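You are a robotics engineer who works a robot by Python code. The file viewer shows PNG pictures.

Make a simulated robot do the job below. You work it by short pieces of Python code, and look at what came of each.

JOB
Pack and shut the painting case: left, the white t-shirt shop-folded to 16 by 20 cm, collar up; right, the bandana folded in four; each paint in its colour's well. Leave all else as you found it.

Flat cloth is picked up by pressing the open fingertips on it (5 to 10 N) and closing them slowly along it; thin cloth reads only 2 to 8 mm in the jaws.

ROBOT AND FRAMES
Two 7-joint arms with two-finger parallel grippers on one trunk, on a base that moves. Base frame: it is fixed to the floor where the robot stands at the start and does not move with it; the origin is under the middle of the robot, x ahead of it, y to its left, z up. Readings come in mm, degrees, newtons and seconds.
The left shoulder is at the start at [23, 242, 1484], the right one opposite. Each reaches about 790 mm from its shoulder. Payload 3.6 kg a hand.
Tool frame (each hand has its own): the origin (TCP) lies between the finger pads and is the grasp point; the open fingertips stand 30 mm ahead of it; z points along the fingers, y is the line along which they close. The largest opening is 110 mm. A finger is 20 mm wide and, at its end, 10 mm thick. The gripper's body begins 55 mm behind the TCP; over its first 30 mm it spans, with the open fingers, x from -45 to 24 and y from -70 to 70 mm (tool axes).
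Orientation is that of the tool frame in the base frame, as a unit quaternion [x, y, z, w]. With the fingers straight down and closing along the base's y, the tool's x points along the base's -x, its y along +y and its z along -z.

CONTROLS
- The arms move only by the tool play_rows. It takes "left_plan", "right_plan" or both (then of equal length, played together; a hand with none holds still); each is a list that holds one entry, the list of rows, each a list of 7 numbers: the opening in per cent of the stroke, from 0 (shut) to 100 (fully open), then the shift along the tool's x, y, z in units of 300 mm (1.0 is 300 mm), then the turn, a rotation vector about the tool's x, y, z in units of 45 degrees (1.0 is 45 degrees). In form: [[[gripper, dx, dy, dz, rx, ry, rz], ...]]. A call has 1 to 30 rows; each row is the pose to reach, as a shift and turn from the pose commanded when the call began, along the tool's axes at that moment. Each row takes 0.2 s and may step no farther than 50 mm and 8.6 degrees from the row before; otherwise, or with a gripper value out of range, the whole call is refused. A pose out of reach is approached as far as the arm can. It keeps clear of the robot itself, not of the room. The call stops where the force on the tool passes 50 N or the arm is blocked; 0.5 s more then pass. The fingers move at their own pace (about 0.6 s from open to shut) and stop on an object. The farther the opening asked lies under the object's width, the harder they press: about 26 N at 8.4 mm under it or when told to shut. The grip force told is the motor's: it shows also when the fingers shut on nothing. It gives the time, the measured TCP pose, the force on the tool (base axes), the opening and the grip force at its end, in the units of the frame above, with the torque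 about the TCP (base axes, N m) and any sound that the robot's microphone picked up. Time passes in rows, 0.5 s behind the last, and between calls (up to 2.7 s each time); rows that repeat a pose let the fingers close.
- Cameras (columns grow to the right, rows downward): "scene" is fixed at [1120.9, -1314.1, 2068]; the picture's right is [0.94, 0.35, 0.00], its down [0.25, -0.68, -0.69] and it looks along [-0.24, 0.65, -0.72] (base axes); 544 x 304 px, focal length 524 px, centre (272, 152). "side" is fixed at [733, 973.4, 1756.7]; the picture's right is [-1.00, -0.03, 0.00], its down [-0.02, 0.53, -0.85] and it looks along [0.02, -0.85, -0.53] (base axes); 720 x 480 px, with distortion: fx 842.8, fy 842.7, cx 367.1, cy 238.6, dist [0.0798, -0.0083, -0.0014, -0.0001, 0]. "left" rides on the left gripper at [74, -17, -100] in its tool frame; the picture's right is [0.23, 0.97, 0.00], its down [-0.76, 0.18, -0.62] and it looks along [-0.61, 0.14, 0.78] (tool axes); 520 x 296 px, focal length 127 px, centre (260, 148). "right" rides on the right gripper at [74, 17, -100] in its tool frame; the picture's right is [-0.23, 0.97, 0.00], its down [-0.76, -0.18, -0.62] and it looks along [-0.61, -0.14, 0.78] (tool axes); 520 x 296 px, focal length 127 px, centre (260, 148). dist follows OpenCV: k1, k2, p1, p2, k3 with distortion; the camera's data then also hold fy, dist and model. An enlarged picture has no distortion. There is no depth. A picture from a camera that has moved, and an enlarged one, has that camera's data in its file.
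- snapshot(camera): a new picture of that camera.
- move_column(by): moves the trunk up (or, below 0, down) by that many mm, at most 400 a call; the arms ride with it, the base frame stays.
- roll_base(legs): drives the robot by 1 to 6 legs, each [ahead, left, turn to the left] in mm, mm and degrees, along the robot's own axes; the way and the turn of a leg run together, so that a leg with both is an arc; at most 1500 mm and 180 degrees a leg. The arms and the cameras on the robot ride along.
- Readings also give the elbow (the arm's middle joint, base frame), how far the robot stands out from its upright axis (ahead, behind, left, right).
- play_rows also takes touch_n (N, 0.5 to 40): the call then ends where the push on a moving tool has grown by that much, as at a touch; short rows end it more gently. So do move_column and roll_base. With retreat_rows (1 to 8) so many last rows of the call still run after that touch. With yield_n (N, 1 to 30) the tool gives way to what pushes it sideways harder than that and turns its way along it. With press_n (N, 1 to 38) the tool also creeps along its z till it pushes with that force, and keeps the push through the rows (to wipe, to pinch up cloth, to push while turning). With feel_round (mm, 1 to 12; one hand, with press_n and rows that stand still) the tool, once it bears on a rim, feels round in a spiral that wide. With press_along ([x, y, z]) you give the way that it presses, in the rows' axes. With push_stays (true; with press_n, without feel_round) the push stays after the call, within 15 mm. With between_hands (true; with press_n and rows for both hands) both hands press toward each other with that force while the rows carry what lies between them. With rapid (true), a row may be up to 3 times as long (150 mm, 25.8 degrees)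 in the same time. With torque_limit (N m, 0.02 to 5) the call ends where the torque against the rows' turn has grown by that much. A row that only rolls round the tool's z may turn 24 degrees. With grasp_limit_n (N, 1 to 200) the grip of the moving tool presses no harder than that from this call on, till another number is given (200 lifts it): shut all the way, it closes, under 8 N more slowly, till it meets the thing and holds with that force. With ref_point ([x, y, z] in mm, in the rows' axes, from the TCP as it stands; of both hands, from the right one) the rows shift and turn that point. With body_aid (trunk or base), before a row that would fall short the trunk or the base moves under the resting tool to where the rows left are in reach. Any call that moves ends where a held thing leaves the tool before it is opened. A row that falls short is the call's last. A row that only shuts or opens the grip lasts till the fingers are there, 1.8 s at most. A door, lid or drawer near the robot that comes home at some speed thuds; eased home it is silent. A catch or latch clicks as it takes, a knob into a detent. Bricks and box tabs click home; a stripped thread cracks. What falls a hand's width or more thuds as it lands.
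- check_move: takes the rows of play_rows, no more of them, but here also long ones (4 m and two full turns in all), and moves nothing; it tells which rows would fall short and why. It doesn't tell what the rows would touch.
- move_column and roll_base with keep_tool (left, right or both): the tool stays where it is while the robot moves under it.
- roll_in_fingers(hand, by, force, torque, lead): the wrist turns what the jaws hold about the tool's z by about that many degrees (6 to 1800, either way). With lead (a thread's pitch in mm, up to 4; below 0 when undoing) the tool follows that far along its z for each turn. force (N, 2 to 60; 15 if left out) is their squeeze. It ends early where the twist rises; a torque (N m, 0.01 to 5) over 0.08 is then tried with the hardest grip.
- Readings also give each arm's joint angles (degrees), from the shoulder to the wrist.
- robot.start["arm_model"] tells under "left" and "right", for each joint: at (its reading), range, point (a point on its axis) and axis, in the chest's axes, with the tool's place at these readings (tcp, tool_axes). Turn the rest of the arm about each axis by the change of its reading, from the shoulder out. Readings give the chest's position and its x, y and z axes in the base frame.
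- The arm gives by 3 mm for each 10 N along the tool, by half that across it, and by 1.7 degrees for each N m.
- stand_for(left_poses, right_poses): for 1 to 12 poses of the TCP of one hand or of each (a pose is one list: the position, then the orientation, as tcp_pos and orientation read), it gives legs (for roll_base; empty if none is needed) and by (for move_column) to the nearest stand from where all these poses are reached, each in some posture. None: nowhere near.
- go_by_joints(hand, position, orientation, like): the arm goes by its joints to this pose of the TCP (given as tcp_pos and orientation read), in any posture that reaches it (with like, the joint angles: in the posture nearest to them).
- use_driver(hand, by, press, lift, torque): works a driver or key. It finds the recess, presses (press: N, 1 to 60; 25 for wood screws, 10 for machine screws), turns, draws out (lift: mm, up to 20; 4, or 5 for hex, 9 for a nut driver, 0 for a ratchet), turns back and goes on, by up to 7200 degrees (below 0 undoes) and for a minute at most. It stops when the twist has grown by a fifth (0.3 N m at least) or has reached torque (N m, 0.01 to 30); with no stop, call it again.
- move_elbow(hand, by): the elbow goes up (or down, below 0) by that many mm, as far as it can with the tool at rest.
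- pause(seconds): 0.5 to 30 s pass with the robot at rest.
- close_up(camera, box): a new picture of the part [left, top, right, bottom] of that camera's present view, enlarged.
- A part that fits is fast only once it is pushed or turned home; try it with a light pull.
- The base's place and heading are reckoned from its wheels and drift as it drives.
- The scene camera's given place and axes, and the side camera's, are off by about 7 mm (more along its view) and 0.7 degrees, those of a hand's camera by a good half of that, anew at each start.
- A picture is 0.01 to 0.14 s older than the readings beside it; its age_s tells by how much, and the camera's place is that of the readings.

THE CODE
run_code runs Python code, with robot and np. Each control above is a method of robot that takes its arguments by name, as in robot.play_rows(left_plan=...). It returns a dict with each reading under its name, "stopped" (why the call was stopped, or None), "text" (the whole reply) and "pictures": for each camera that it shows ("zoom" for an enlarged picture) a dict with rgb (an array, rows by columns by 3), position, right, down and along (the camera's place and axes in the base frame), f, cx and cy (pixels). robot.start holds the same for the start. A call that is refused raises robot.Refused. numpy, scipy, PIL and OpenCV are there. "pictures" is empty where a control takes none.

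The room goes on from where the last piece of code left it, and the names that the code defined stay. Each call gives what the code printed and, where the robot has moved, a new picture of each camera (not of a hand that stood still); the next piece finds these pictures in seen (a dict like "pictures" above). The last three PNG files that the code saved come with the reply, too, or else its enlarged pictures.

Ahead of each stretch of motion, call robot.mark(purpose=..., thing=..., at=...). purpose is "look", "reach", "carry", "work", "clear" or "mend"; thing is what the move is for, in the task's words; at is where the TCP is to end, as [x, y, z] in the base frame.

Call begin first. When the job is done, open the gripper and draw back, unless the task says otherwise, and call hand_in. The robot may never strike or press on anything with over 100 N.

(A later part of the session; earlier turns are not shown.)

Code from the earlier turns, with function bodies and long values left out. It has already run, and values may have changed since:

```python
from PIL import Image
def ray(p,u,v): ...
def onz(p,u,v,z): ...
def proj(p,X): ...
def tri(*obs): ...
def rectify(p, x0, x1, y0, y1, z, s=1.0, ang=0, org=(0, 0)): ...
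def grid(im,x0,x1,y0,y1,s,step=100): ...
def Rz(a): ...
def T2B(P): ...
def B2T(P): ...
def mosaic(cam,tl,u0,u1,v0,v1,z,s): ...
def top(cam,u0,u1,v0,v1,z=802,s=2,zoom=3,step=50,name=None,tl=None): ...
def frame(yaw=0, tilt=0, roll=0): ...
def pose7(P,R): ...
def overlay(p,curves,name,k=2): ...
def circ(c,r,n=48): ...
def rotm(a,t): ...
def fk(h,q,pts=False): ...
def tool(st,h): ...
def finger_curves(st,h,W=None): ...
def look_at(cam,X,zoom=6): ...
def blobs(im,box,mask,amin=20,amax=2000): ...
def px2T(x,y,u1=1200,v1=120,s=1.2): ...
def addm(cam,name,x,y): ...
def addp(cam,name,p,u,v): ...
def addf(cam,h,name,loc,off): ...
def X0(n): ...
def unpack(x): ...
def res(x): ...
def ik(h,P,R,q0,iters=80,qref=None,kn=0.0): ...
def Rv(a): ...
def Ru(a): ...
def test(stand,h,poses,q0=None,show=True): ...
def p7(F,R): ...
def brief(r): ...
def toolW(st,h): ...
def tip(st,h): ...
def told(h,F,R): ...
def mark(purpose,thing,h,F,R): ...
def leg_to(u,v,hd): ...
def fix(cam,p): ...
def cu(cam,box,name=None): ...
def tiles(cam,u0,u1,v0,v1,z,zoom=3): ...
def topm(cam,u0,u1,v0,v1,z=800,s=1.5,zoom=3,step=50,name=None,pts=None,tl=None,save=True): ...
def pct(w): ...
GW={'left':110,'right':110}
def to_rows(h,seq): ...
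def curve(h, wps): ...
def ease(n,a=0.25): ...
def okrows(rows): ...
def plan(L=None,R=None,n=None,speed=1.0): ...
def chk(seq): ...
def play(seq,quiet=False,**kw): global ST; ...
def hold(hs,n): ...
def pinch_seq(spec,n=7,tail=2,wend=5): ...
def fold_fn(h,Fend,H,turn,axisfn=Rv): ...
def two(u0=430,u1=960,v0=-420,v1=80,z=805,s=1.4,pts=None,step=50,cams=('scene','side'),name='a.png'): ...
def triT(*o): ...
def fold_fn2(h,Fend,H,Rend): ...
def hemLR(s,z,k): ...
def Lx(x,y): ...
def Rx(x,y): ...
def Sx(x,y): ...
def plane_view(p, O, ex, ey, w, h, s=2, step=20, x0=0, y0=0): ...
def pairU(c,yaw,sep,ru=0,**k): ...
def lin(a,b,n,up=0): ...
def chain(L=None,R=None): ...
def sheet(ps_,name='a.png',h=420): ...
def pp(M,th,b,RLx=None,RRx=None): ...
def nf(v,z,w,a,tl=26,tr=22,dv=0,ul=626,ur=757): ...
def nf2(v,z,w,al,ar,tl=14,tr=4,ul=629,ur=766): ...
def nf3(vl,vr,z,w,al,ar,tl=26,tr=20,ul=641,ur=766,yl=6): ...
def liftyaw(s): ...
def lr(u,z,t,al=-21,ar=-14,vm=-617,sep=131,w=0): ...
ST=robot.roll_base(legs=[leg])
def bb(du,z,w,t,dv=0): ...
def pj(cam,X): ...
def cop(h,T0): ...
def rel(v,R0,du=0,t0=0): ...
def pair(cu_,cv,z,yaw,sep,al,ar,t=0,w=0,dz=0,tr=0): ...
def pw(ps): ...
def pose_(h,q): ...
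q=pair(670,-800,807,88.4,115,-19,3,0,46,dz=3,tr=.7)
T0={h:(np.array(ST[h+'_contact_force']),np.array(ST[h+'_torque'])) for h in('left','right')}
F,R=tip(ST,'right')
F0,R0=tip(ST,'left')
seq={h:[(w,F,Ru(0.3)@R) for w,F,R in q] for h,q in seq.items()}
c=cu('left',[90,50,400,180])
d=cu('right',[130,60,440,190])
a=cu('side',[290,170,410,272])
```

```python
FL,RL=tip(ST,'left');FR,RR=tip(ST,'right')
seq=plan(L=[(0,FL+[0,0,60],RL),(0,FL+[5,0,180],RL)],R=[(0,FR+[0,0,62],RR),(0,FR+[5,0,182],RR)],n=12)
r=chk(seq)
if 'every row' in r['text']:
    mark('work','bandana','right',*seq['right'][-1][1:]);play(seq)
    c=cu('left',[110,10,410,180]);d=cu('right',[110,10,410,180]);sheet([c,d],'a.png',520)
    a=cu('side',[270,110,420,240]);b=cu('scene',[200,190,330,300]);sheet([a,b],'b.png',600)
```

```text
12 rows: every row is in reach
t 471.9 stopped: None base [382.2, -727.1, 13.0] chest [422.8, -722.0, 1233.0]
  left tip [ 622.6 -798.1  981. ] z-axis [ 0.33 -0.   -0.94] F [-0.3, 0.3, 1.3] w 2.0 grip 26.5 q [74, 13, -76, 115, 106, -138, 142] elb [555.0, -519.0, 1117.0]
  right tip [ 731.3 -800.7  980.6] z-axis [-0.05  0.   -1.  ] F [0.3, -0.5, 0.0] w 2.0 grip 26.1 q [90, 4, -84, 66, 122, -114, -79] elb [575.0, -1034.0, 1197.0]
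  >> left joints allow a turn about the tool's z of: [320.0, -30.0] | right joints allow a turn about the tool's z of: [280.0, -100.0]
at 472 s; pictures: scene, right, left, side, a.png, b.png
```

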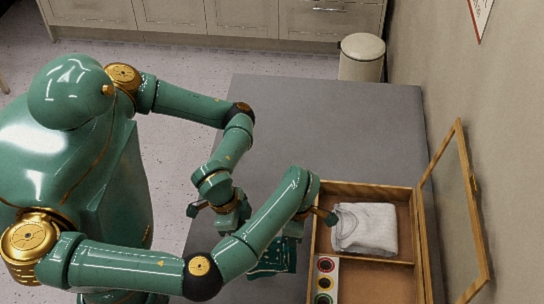

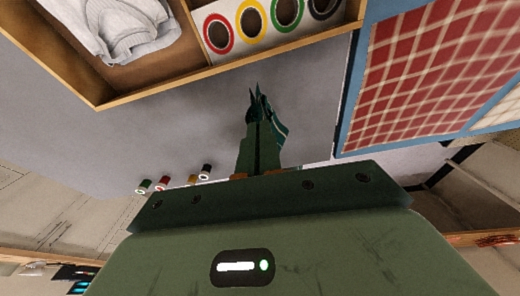

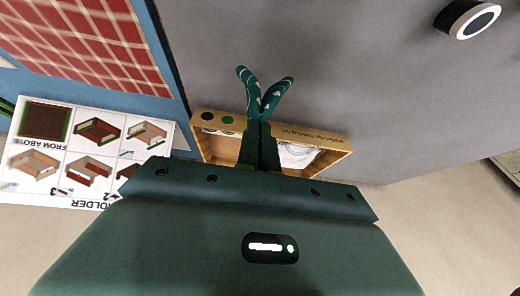

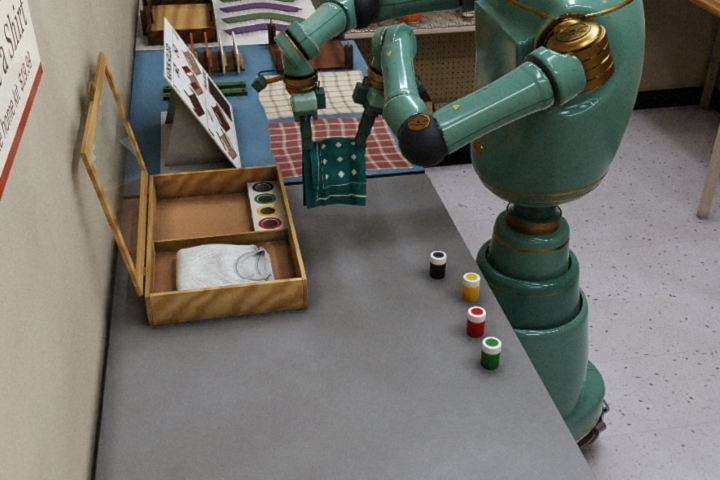

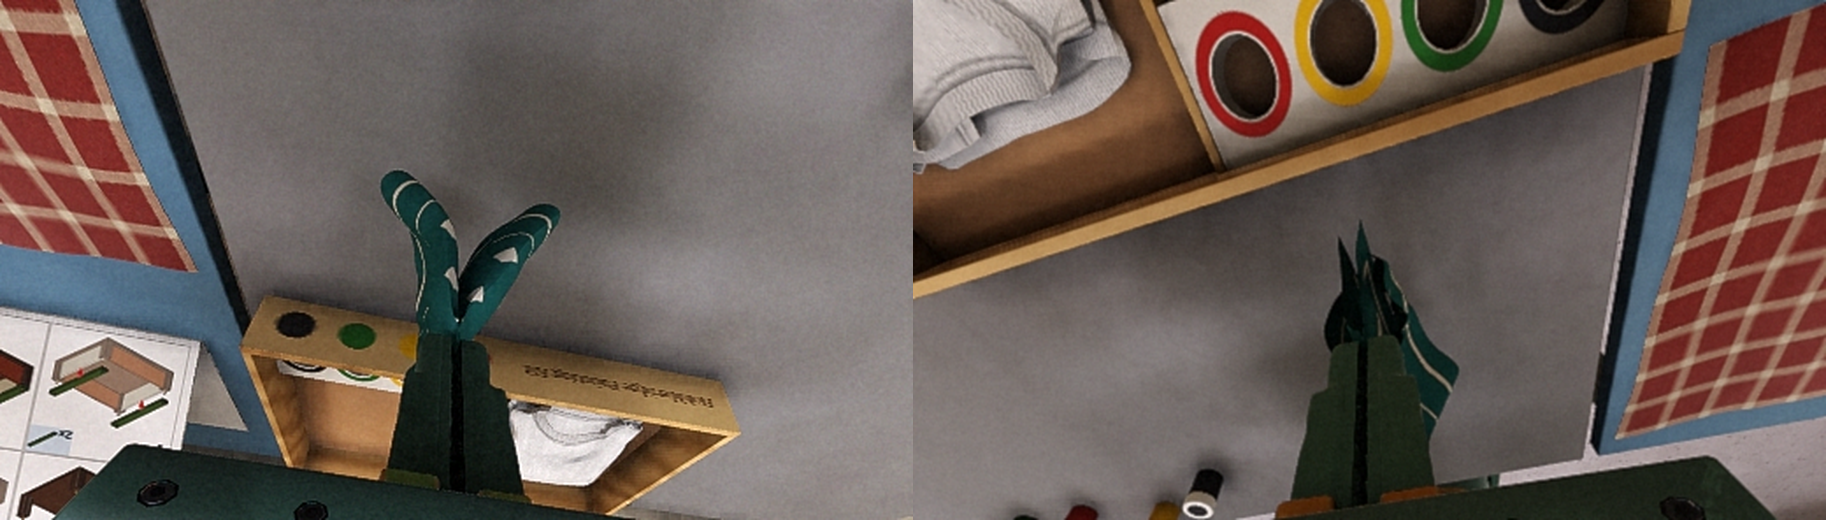

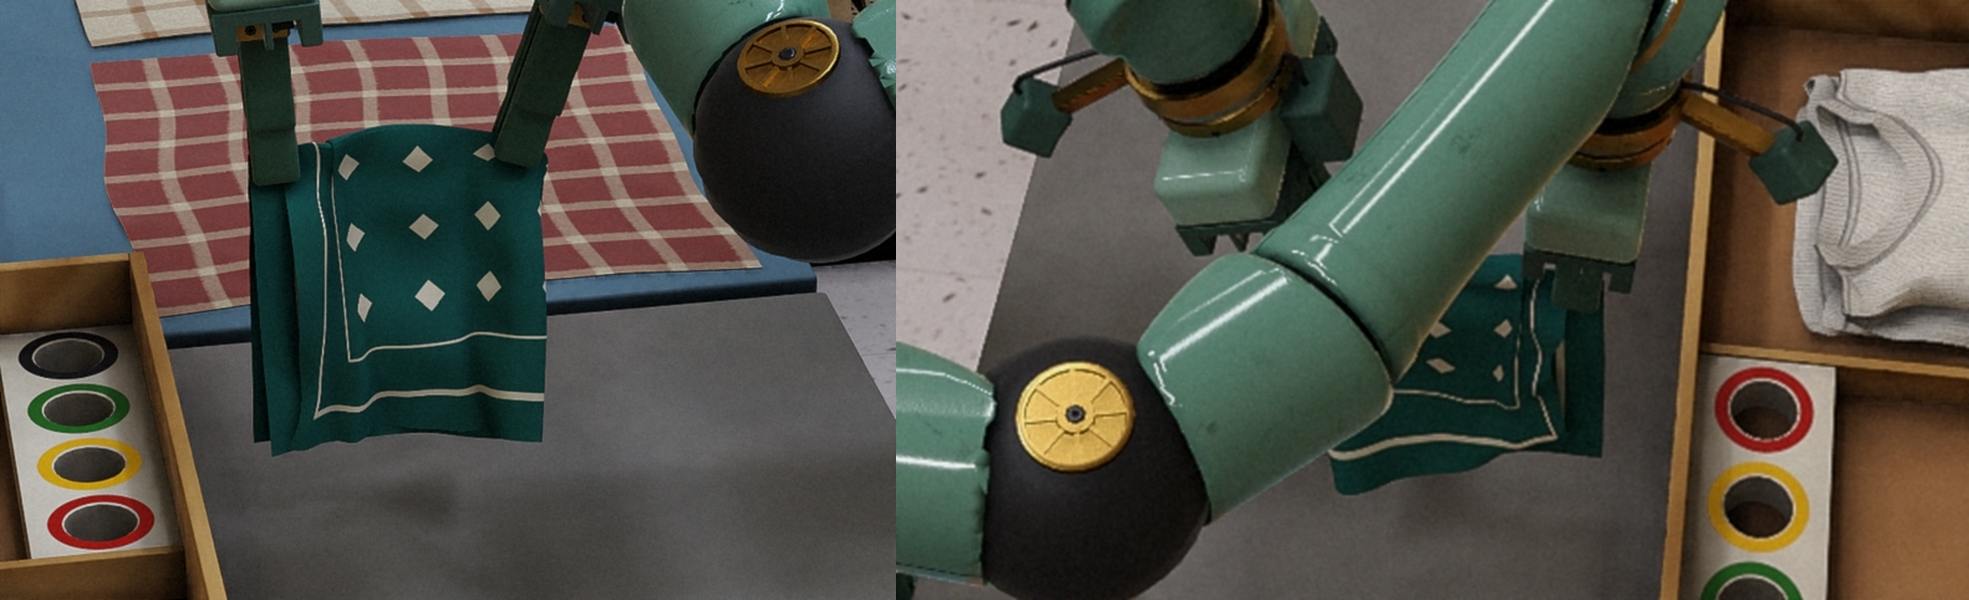

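```python
ka=480/600;kb=304/600;kc=296/520;wa=896;wc=913
A=fix('side',a);B=fix('scene',b);C=fix('left',c);D=fix('right',d)
print('left tube end',triT((A,541*ka,441*ka),(C,550*kc,208*kc)))
print('right tube end',triT((B,(1345-wa)*kb,493*kb),(C,393*kc,173*kc)))
print('left bottom corner',triT((A,254*ka,441*ka),(D,(1339-wc)*kc,237*kc)))
print('right bottom corner',triT((B,(1601-wa)*kb,457*kb),(D,(1360-wc)*kc,221*kc)))
FL,RL=tip(ST,'left');FR,RR=tip(ST,'right');C0=(FL+FR)/2
def rig(C,yaw,t=0,w=0,dl=0,dr=0,sp=0):
    # rigid pair: turned by yaw from the pose now, then tilted about v
    M=Rv(t)@Rz(yaw);out=[]
    for F,R,dd,s in((FL,RL,dl,1),(FR,RR,dr,-1)):
        o=Rz(yaw)@(F-C0);out.append((w,np.array(C,float)+o*[1,1,0]+[0,s*sp,0],Rv(t)@Ru(dd)@Rz(yaw)@R))
    return tuple(out)
print(np.degrees(np.arctan2(*(FR-FL)[[1,0]])),np.linalg.norm(FR-FL))
ps=[rig([700,-800,1005],-30,4),rig([745,-800,1035],-62,14),rig([800,-800,1050],-88.6,28)]
seq=plan(**pw(ps));r=chk(seq)
print(leg_to(228,-705,0),leg_to(280,-705,0))
```

```text
left tube end (array([ 622.6, -753.3,  860.2]), [3.1, 3.1])
right tube end (array([ 629.8, -842.1,  841.6]), [0.0, 0.0])
left bottom corner (array([ 750. , -787.2,  857.9]), [4.0, 4.0])
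right bottom corner (array([ 747.2, -800.7,  830.1]), [2.9, 2.9])
-1.3540853043425278 108.71511008407556
15 rows: every row is in reach
[21.58970424453805, 88.0802919952406, 0.3000000000000007] [73.58958544369001, 88.2164276768961, 0.3000000000000007]
at 472 s; pictures: scene, side
```

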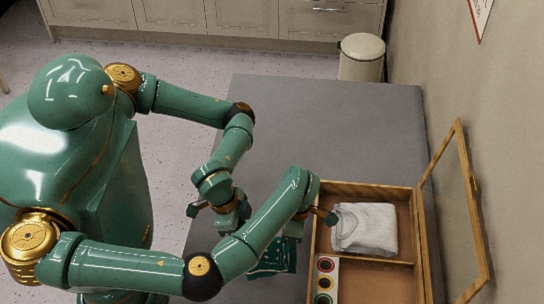

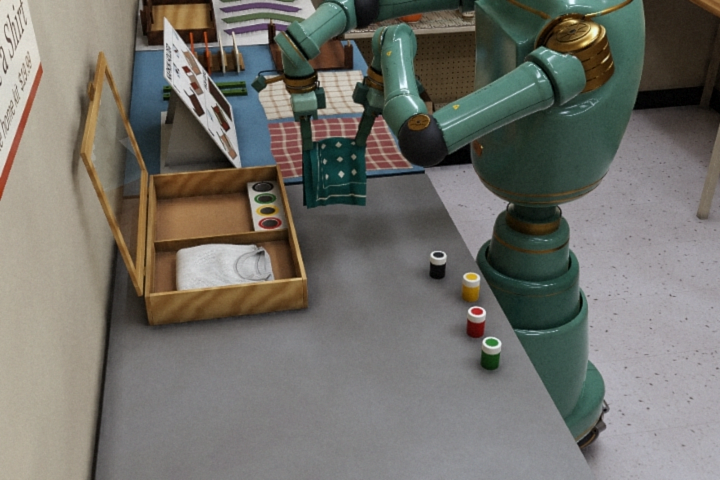

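```python
ps=[rig([698,-815,1008],-30,4),rig([745,-850,1040],-62,14),rig([810,-900,1055],-88.6,30)]
seq=plan(**pw(ps));r=chk(seq)
if 'every row' in r['text']:
    q=rig([899,-825,815],-88.6,15);mark('carry','bandana','right',q[1][1],q[1][2])
    play(seq,quiet=True)
    ST=robot.roll_base(legs=[leg_to(280,-705,0)]);brief(ST)
    c=cu('left',[110,10,410,180]);d=cu('right',[110,10,410,180]);sheet([c,d],'a.png',520)
    a=cu('side',[160,80,340,240]);b=cu('scene',[270,170,420,304]);sheet([a,b],'b.png',600)
```

```text
15 rows: every row is in reach
t 477.5 stopped: None base [435.7, -631.8, 13.4] chest [475.1, -620.8, 1232.2]
  left tip [ 884.1 -756.5 1054.3] z-axis [ 0.48 -0.33 -0.81] F [-0.4, 0.7, 2.0] w 2.0 grip 26.1 q [67, 2, -46, 84, 71, -109, -6] elb [621.0, -483.0, 1097.0]
  right tip [ 885.7 -863.5 1055. ] z-axis [ 0.5   0.05 -0.86] F [0.6, -0.3, -0.1] w 2.0 grip 26.0 q [99, 35, -91, 97, 93, -88, 0] elb [611.0, -1110.0, 1244.0]
at 478 s; pictures: scene, right, left, side, a.png, b.png
```

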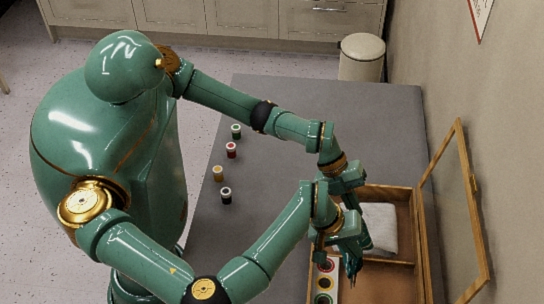

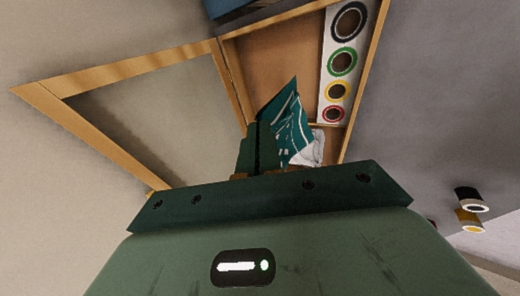

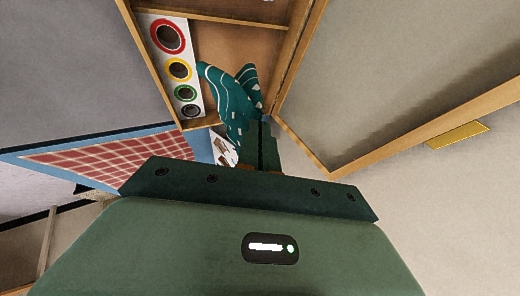

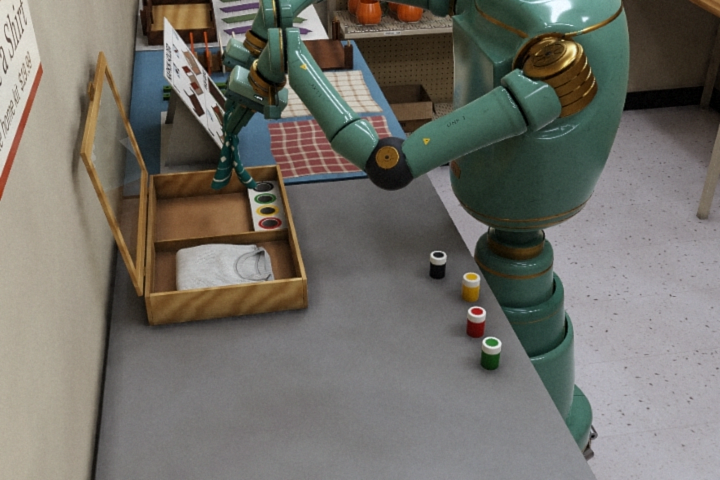

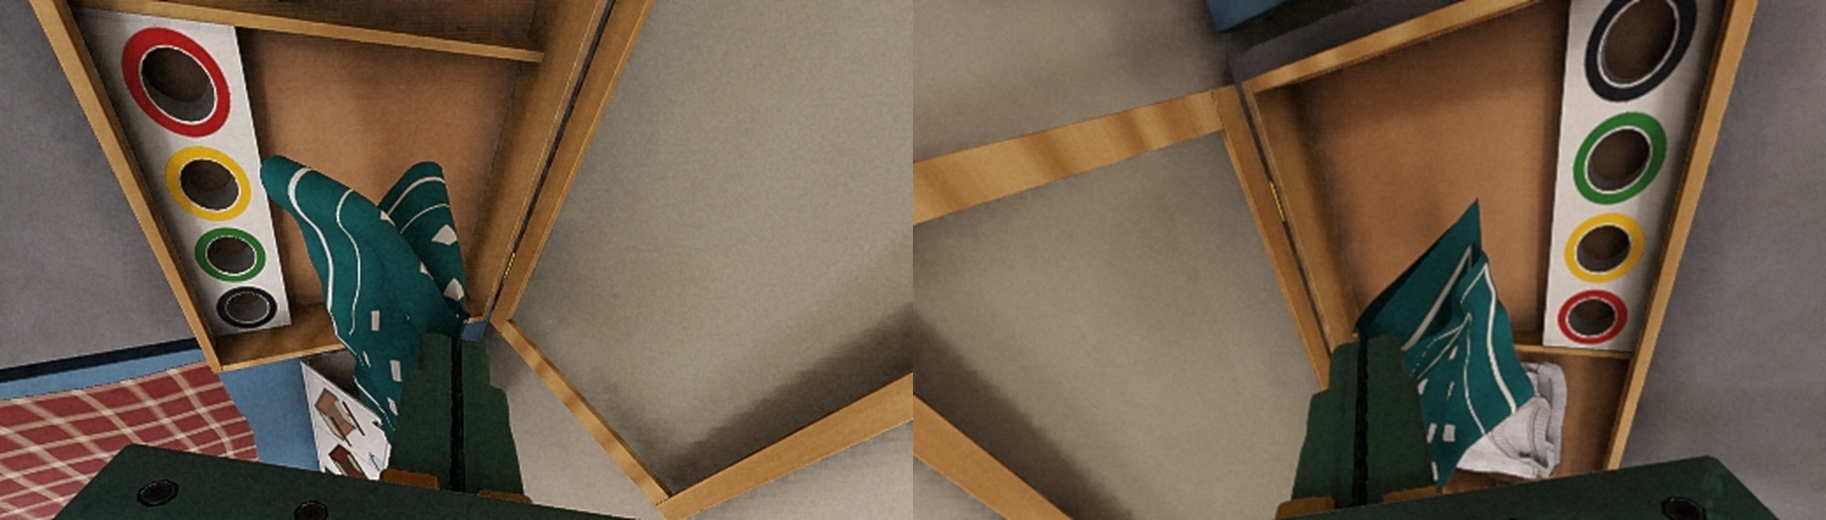

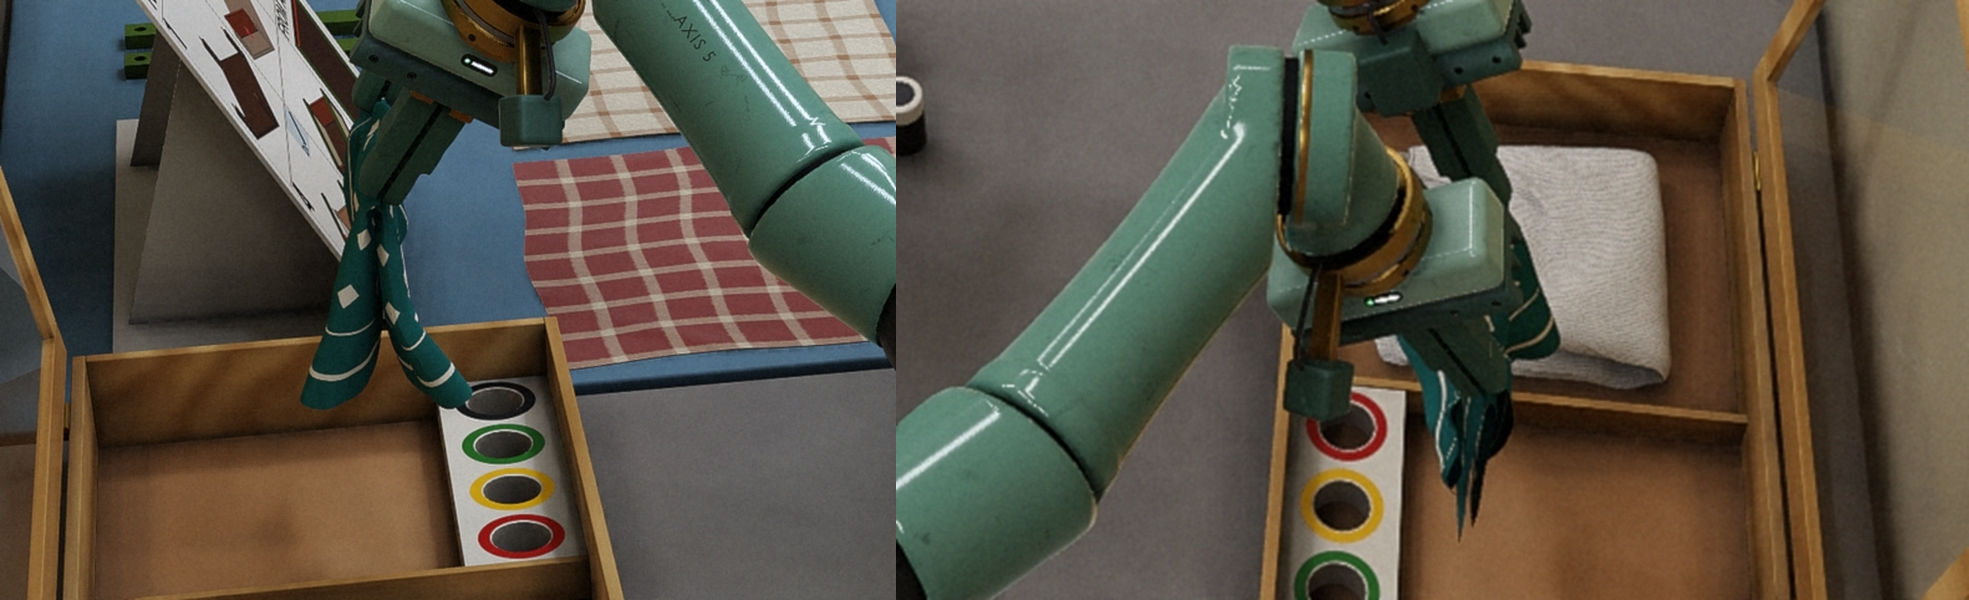

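```python
A=fix('side',a);B=fix('scene',b);C=fix('left',c);D=fix('right',d)
print('near tube end',triT((A,462*ka,400*ka),(C,266*kc,168*kc)))
print('far tube end',triT((A,312*ka,406*ka),(C,430*kc,164*kc),(B,(1552-wa)*kb,352*kb)))
print('near hem corner',triT((B,(1459-wa)*kb,541*kb),(D,(1478-wc)*kc,199*kc)))
print('tips',tip(ST,'left')[0],tip(ST,'right')[0])
i1=topm('left',770,1100,-1000,-700,832,2.4,zoom=2,step=20,save=False)[2];i2=topm('right',770,1100,-1000,-700,832,2.4,zoom=2,step=20,save=False)[2]
Image.fromarray(np.hstack([i1,i2])).save('a.png')
a2=cu('side',[195,120,275,200]);sheet([a2],'b.png',700)
```

```text
near tube end (array([ 851.8, -753.5,  929.6]), [5.5, 5.5])
far tube end (array([ 936.7, -761. ,  924.7]), [6.3, 7.3, 3.5])
near hem corner (array([ 890.3, -876.8,  903. ]), [1.0, 1.0])
tips [ 884.1156853  -756.48776569 1054.2687117 ] [ 885.66093577 -863.46671981 1054.97701594]
at 478 s; pictures: a.png, b.png
```

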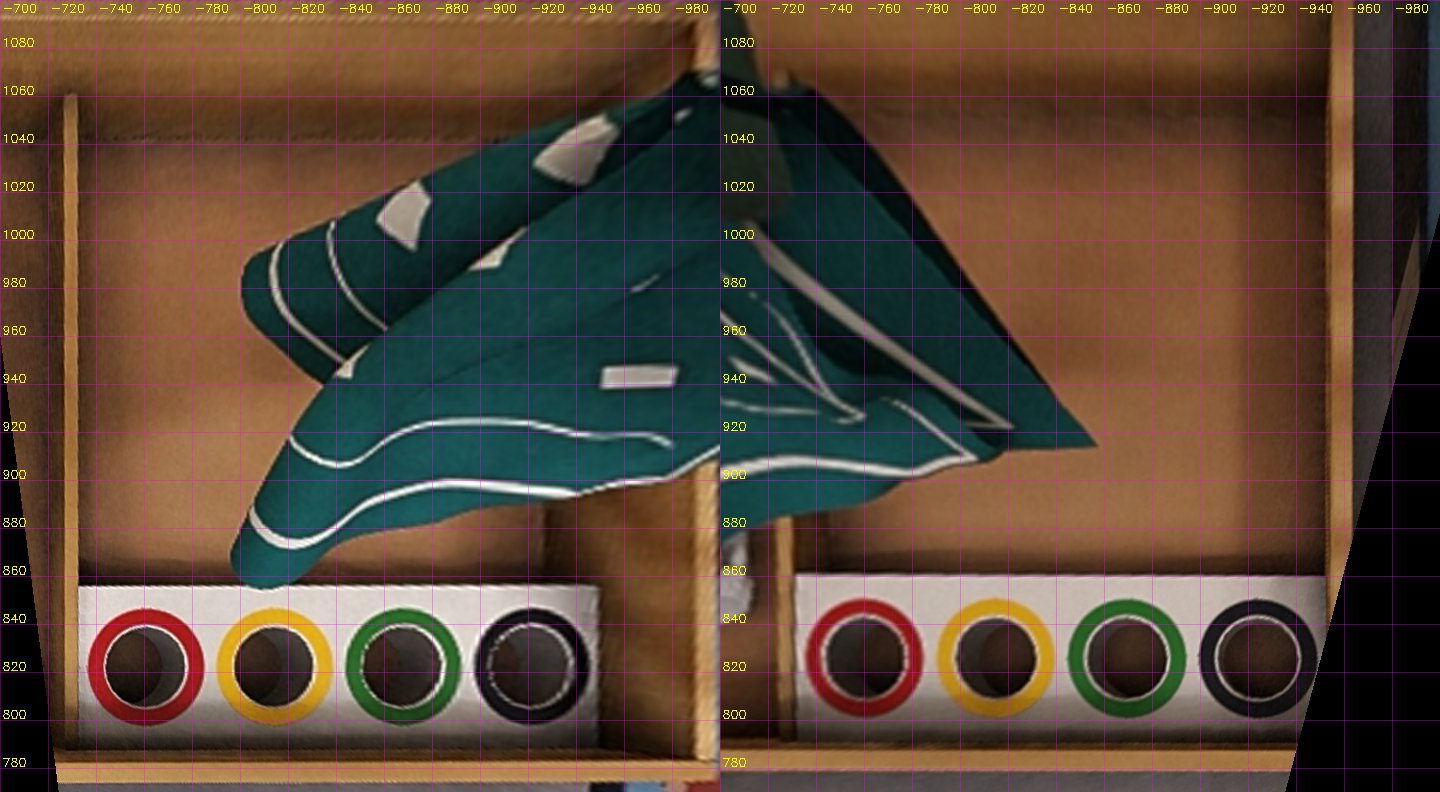

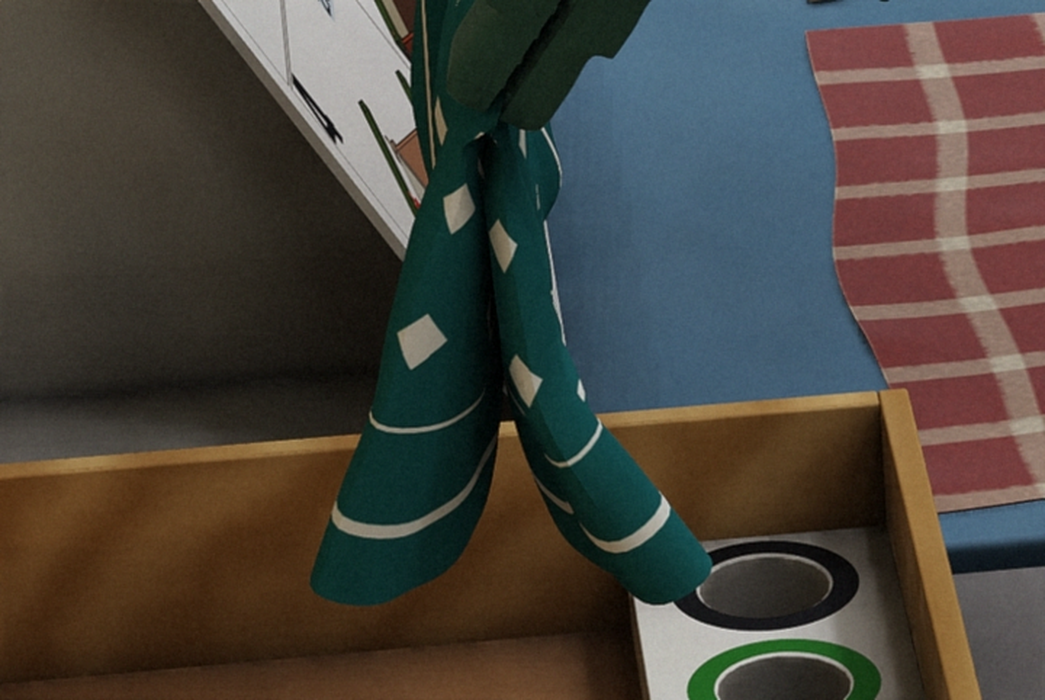

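```python
rows=[(892,1053,34,-812,-88.6,-1),(912,1046,41,-816,-88.6,-2),(946,1030,48,-821,-89,-3),(988,1002,54,-826,-89.5,-4),(1028,970,57,-828,-90,-5),(985,947,49,-828,-90.5,-5),(943,926,41,-828,-91,-5),(910,898,33,-828,-91,-5),(891,866,25,-828,-91,-5),(883,840,17,-828,-91,-5),(884,822,9,-828,-91,-5)]
ps=[rig([u,v,z],yw,t,0,dl,dl) for u,z,t,v,yw,dl in rows]
seq={'left':[p[0] for p in ps],'right':[p[1] for p in ps]}
for h in seq:
    rw=np.array(to_rows(h,seq[h]));rw=np.vstack([np.zeros(7),rw]);print(h,(np.linalg.norm(np.diff(rw[:,1:4],axis=0),axis=1)*300).round(),(np.linalg.norm(np.diff(rw[:,4:],axis=0),axis=1)*45).round(1))
r=chk(seq)
```

```text
left [ 7. 20. 37. 51. 52. 45. 43. 39. 34. 25. 18.] [4.  7.1 7.1 6.1 3.2 8.  8.  8.  8.  8.  8. ]
right [ 6. 20. 36. 50. 51. 45. 43. 39. 34. 25. 18.] [4.3 7.1 7.1 6.1 3.2 8.  8.  8.  8.  8.  8. ]
11 rows: every row is in reach
at 478 s; pictures: scene, side
```

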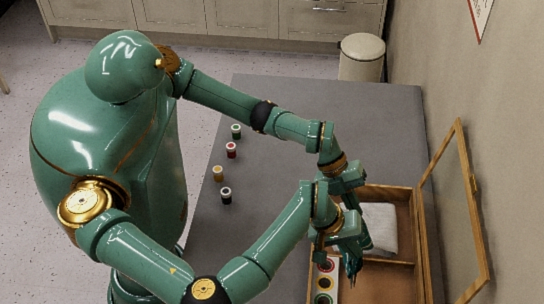

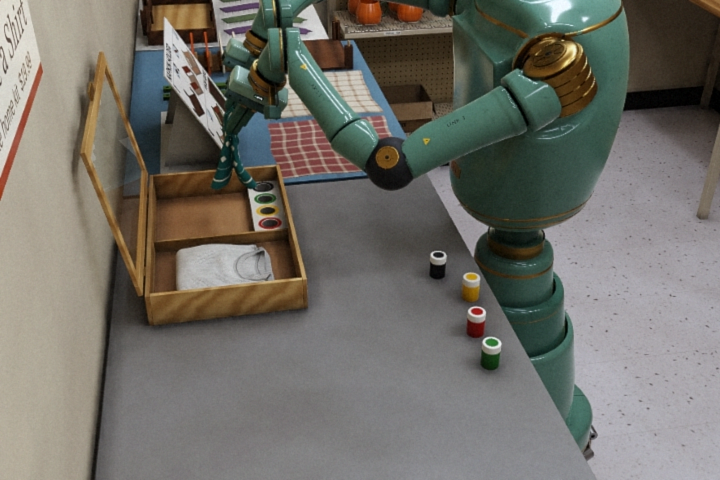

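```python
rows[1]=(913,1043,41,-816,-88.6,-2);rows[2]=(948,1023,48,-821,-89,-3);rows[3]=(988,997,54,-826,-89.5,-4)
ps=[rig([u,v,z],yw,t,0,dl,dl) for u,z,t,v,yw,dl in rows]
seq={'left':[p[0] for p in ps],'right':[p[1] for p in ps]}
print([okrows(to_rows(h,seq[h])) for h in seq]);r=chk(seq)
if 'every row' in r['text']:
    play(seq)
    c=cu('left',[160,20,520,225]);d=cu('right',[0,20,360,225]);sheet([c,d],'a.png',520)
    a=cu('side',[140,150,300,260]);b=cu('scene',[300,215,420,304]);sheet([a,b],'b.png',600)
```

```text
[np.True_, np.True_]
11 rows: every row is in reach
t 480.8 stopped: None base [435.7, -631.8, 13.4] chest [474.3, -621.0, 1232.1]
  left tip [ 885.5 -774.4  822.6] z-axis [ 0.14 -0.41 -0.9 ] F [0.0, 0.2, 1.1] w 2.0 grip 26.1 q [63, -10, -49, 32, 74, -75, -46] elb [604.0, -546.0, 1081.0]
  right tip [ 881.5 -882.8  822.3] z-axis [ 0.17 -0.03 -0.99] F [0.3, -0.2, 0.0] w 2.0 grip 25.8 q [78, 21, -94, 63, 93, -80, -17] elb [625.0, -1039.0, 1133.0]
  >> left joints allow a turn about the tool's z of: [120.0, -220.0] | right joints allow a turn about the tool's z of: [190.0, -150.0]
at 481 s; pictures: scene, right, left, side, a.png, b.png
```

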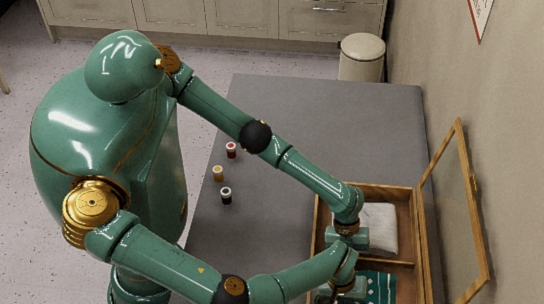

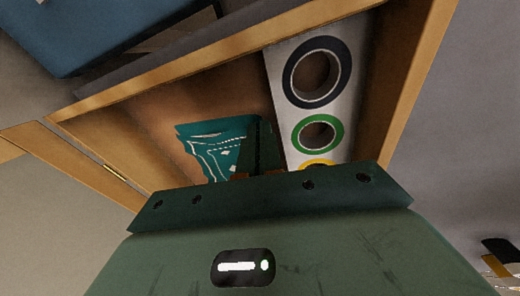

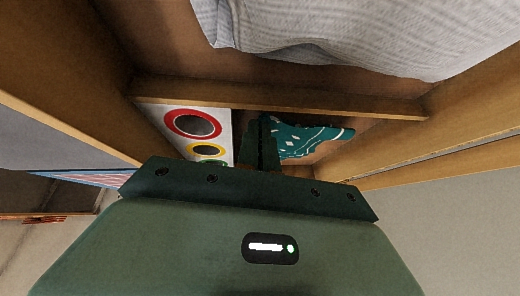

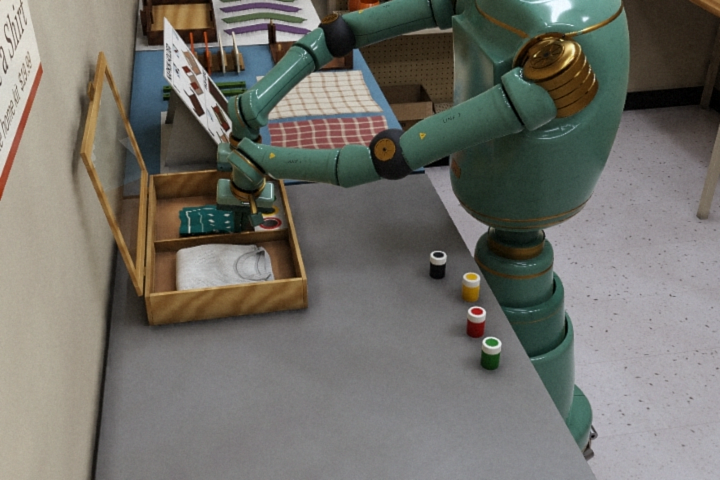

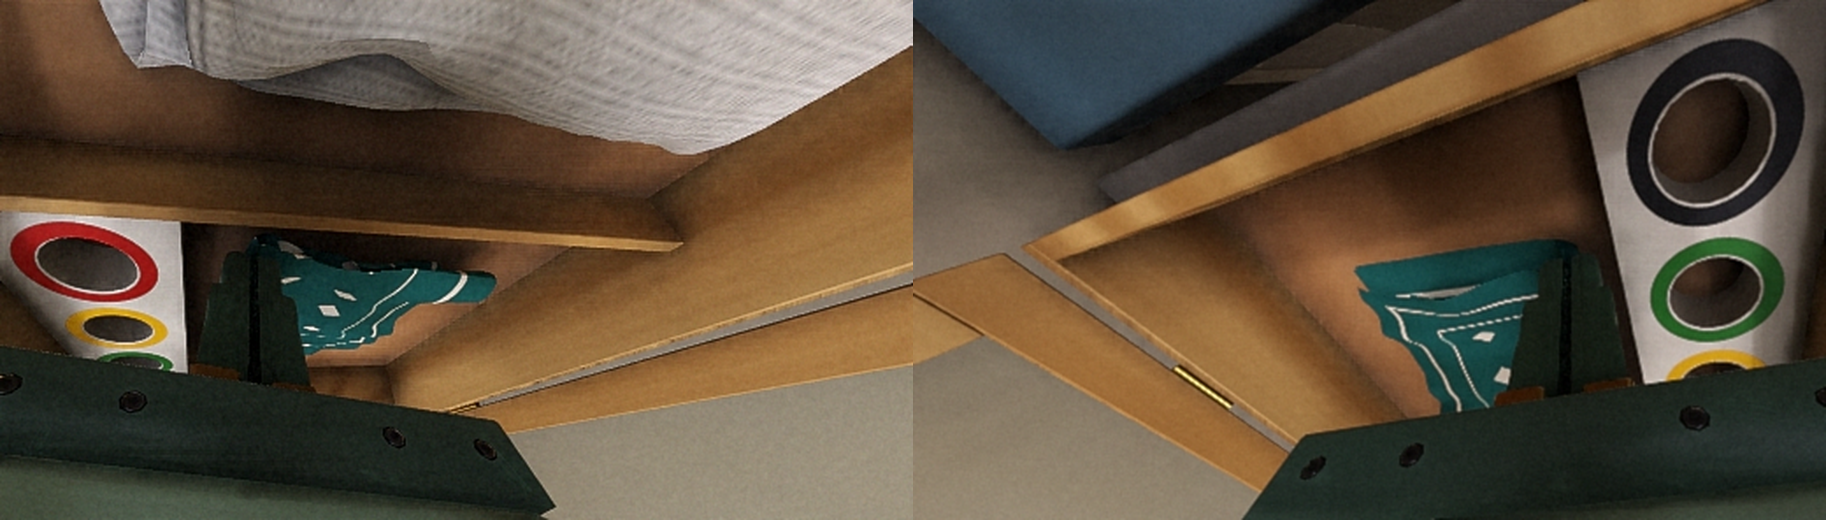

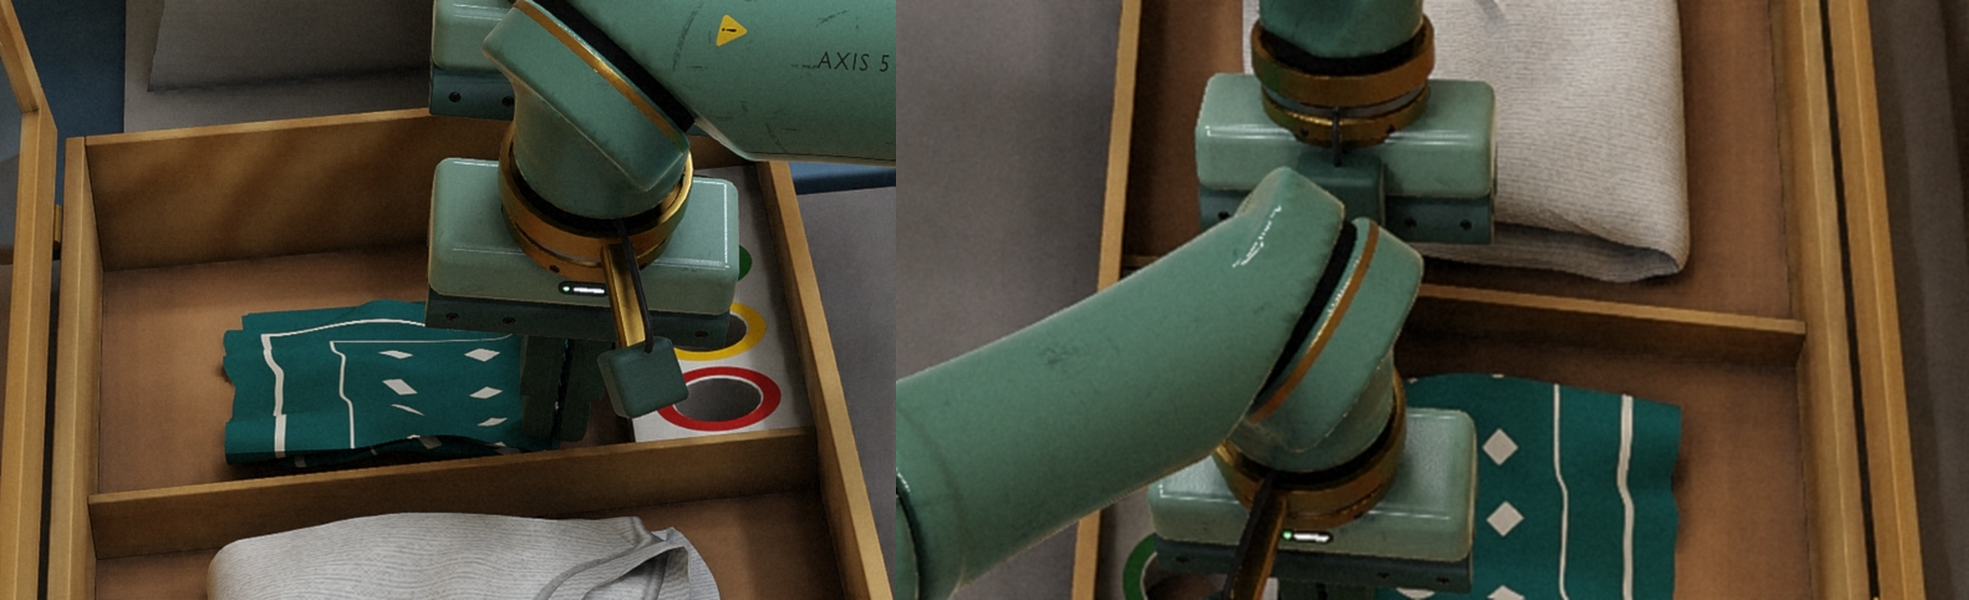

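```python
a=cu('side',[172,200,252,245]);c=cu('left',[255,100,365,160]);d=cu('right',[165,105,275,175])
sheet([a],'a.png',900);sheet([c,d],'b.png',520)
i1=topm('side',840,1080,-960,-720,812,4,zoom=6,step=20,save=False)[2];i2=topm('right',840,1080,-960,-720,812,4,zoom=4,step=20,save=False)[2]
Image.fromarray(np.hstack([i1,i2])).save('c.png')
```

```text
at 481 s; pictures: a.png, b.png, c.png
```

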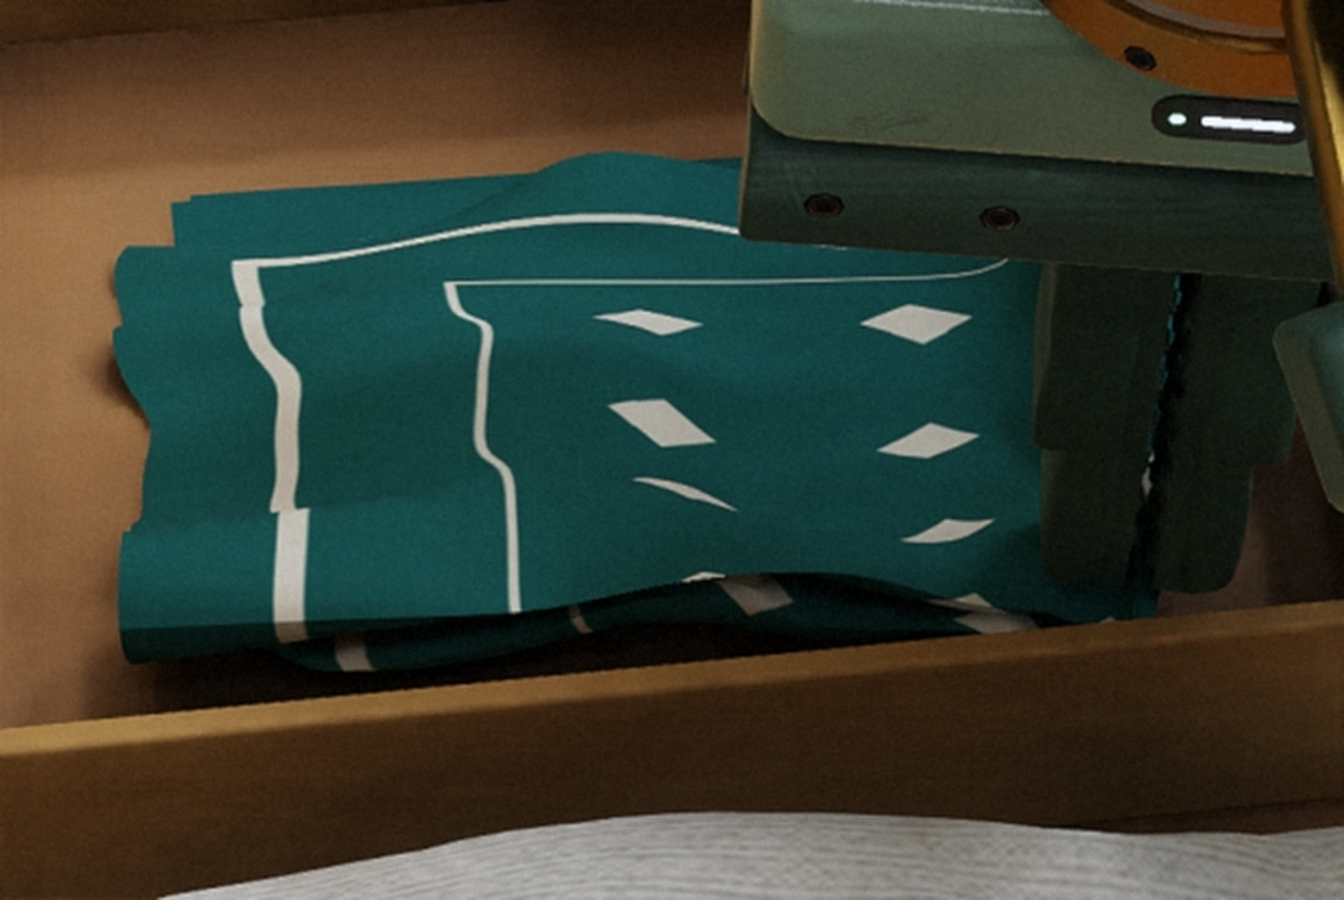

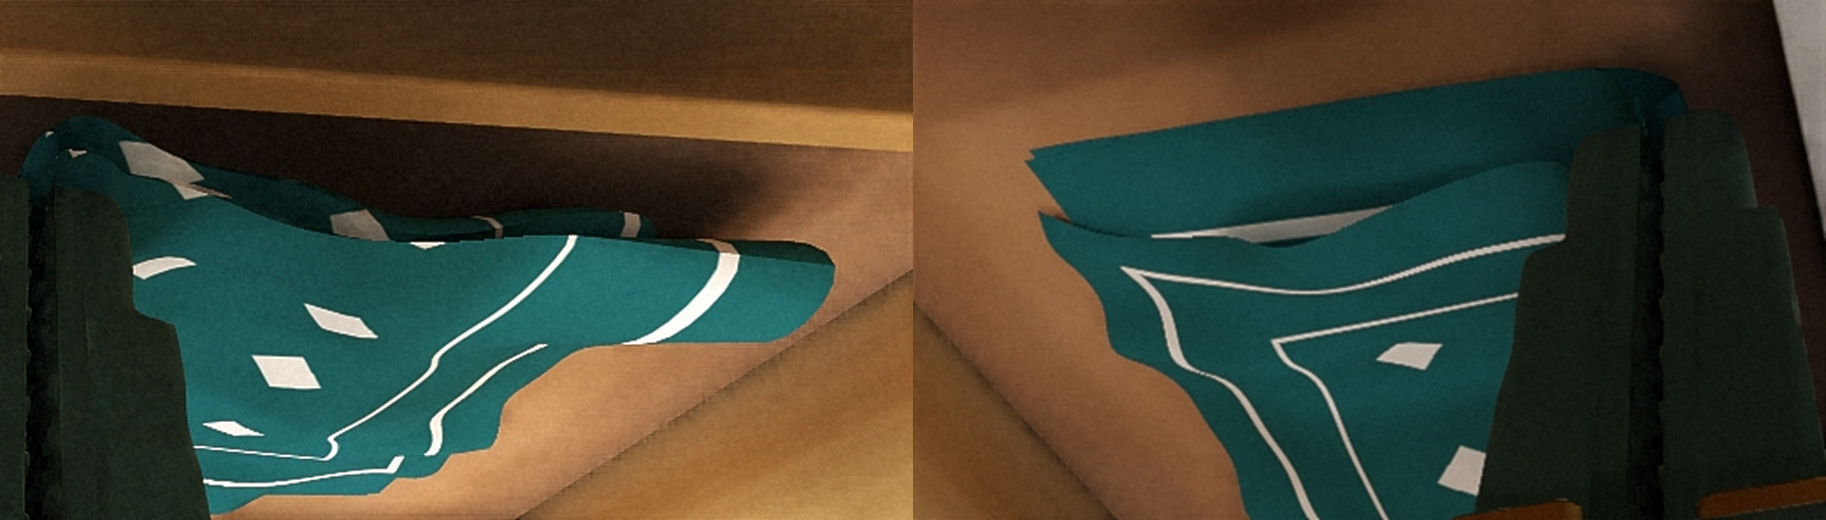

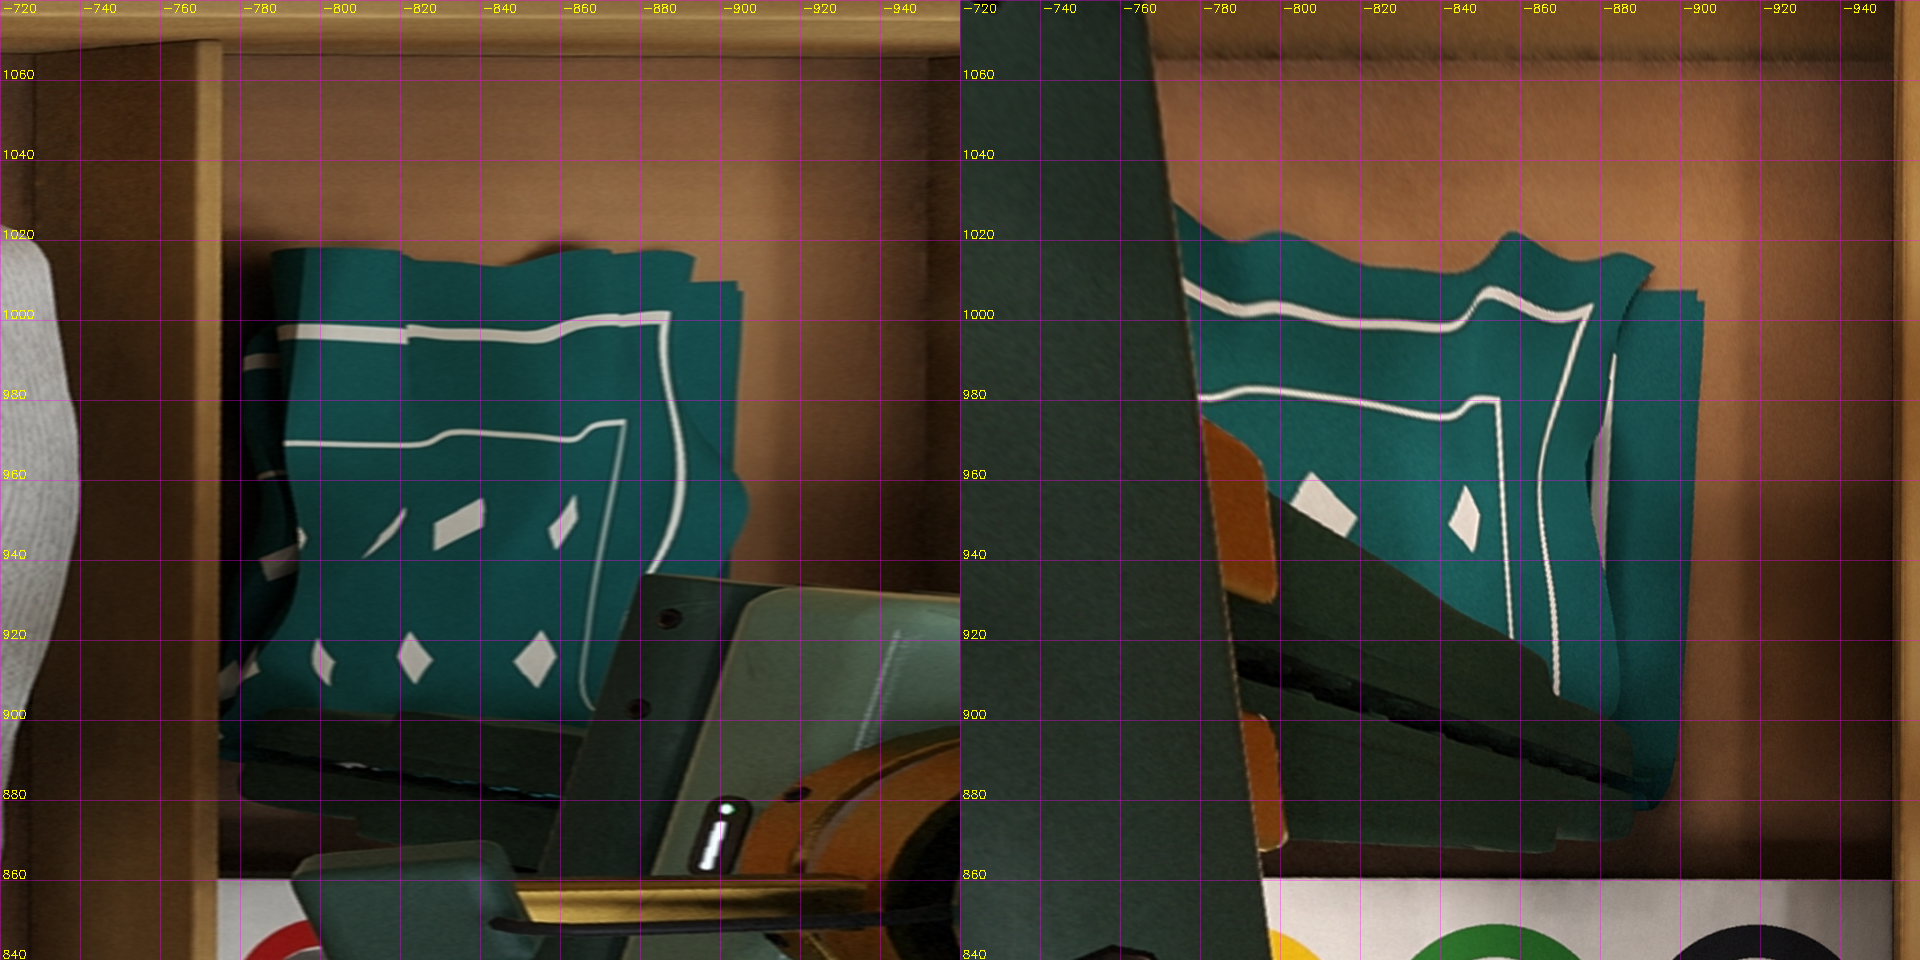

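```python
seq={}
for h in('left','right'):
    F,R=tip(ST,h);up=-(B2T(R[:,2])-B2T(np.zeros(3)))
    seq[h]=[(8,F+[1,0,0],R),(14,F+[3,0,0],R),(15,F+[2,0,0]+up*7,R),(15,F+[-3,0,0]+up*15,R),(15,F+[-14,0,0]+up*18,R),(15,F+[-22,0,0]+up*27,R),(15,F+[-20,0,0]+up*52,R),(15,F+[-14,0,0]+up*72,R)]
r=chk(seq)
if 'every row' in r['text']:
    mark('clear','bandana','right',*seq['right'][-1][1:]);play(seq)
    a=cu('side',[165,185,275,250]);sheet([a],'a.png',700)
    c=cu('left',[190,40,380,170]);d=cu('right',[140,40,330,170]);sheet([c,d],'b.png',520)
```

```text
8 rows: every row is in reach
t 483.0 stopped: None base [435.8, -631.8, 13.4] chest [474.9, -621.2, 1233.0]
  left tip [ 861.8 -744.5  887.1] z-axis [ 0.13 -0.41 -0.9 ] F [-0.1, 0.1, 1.1] w 13.9 grip 0.1 q [59, 2, -48, 63, 80, -94, -26] elb [599.0, -481.0, 1058.0]
  right tip [ 856.  -879.9  893.5] z-axis [ 0.16 -0.04 -0.99] F [0.3, -0.4, 0.0] w 13.9 grip 0.1 q [86, 28, -96, 79, 100, -89, -6] elb [624.0, -1073.0, 1177.0]
  >> left joints allow a turn about the tool's z of: [140.0, -200.0] | right joints allow a turn about the tool's z of: [180.0, -160.0]
at 483 s; pictures: scene, right, left, side, a.png, b.png
```

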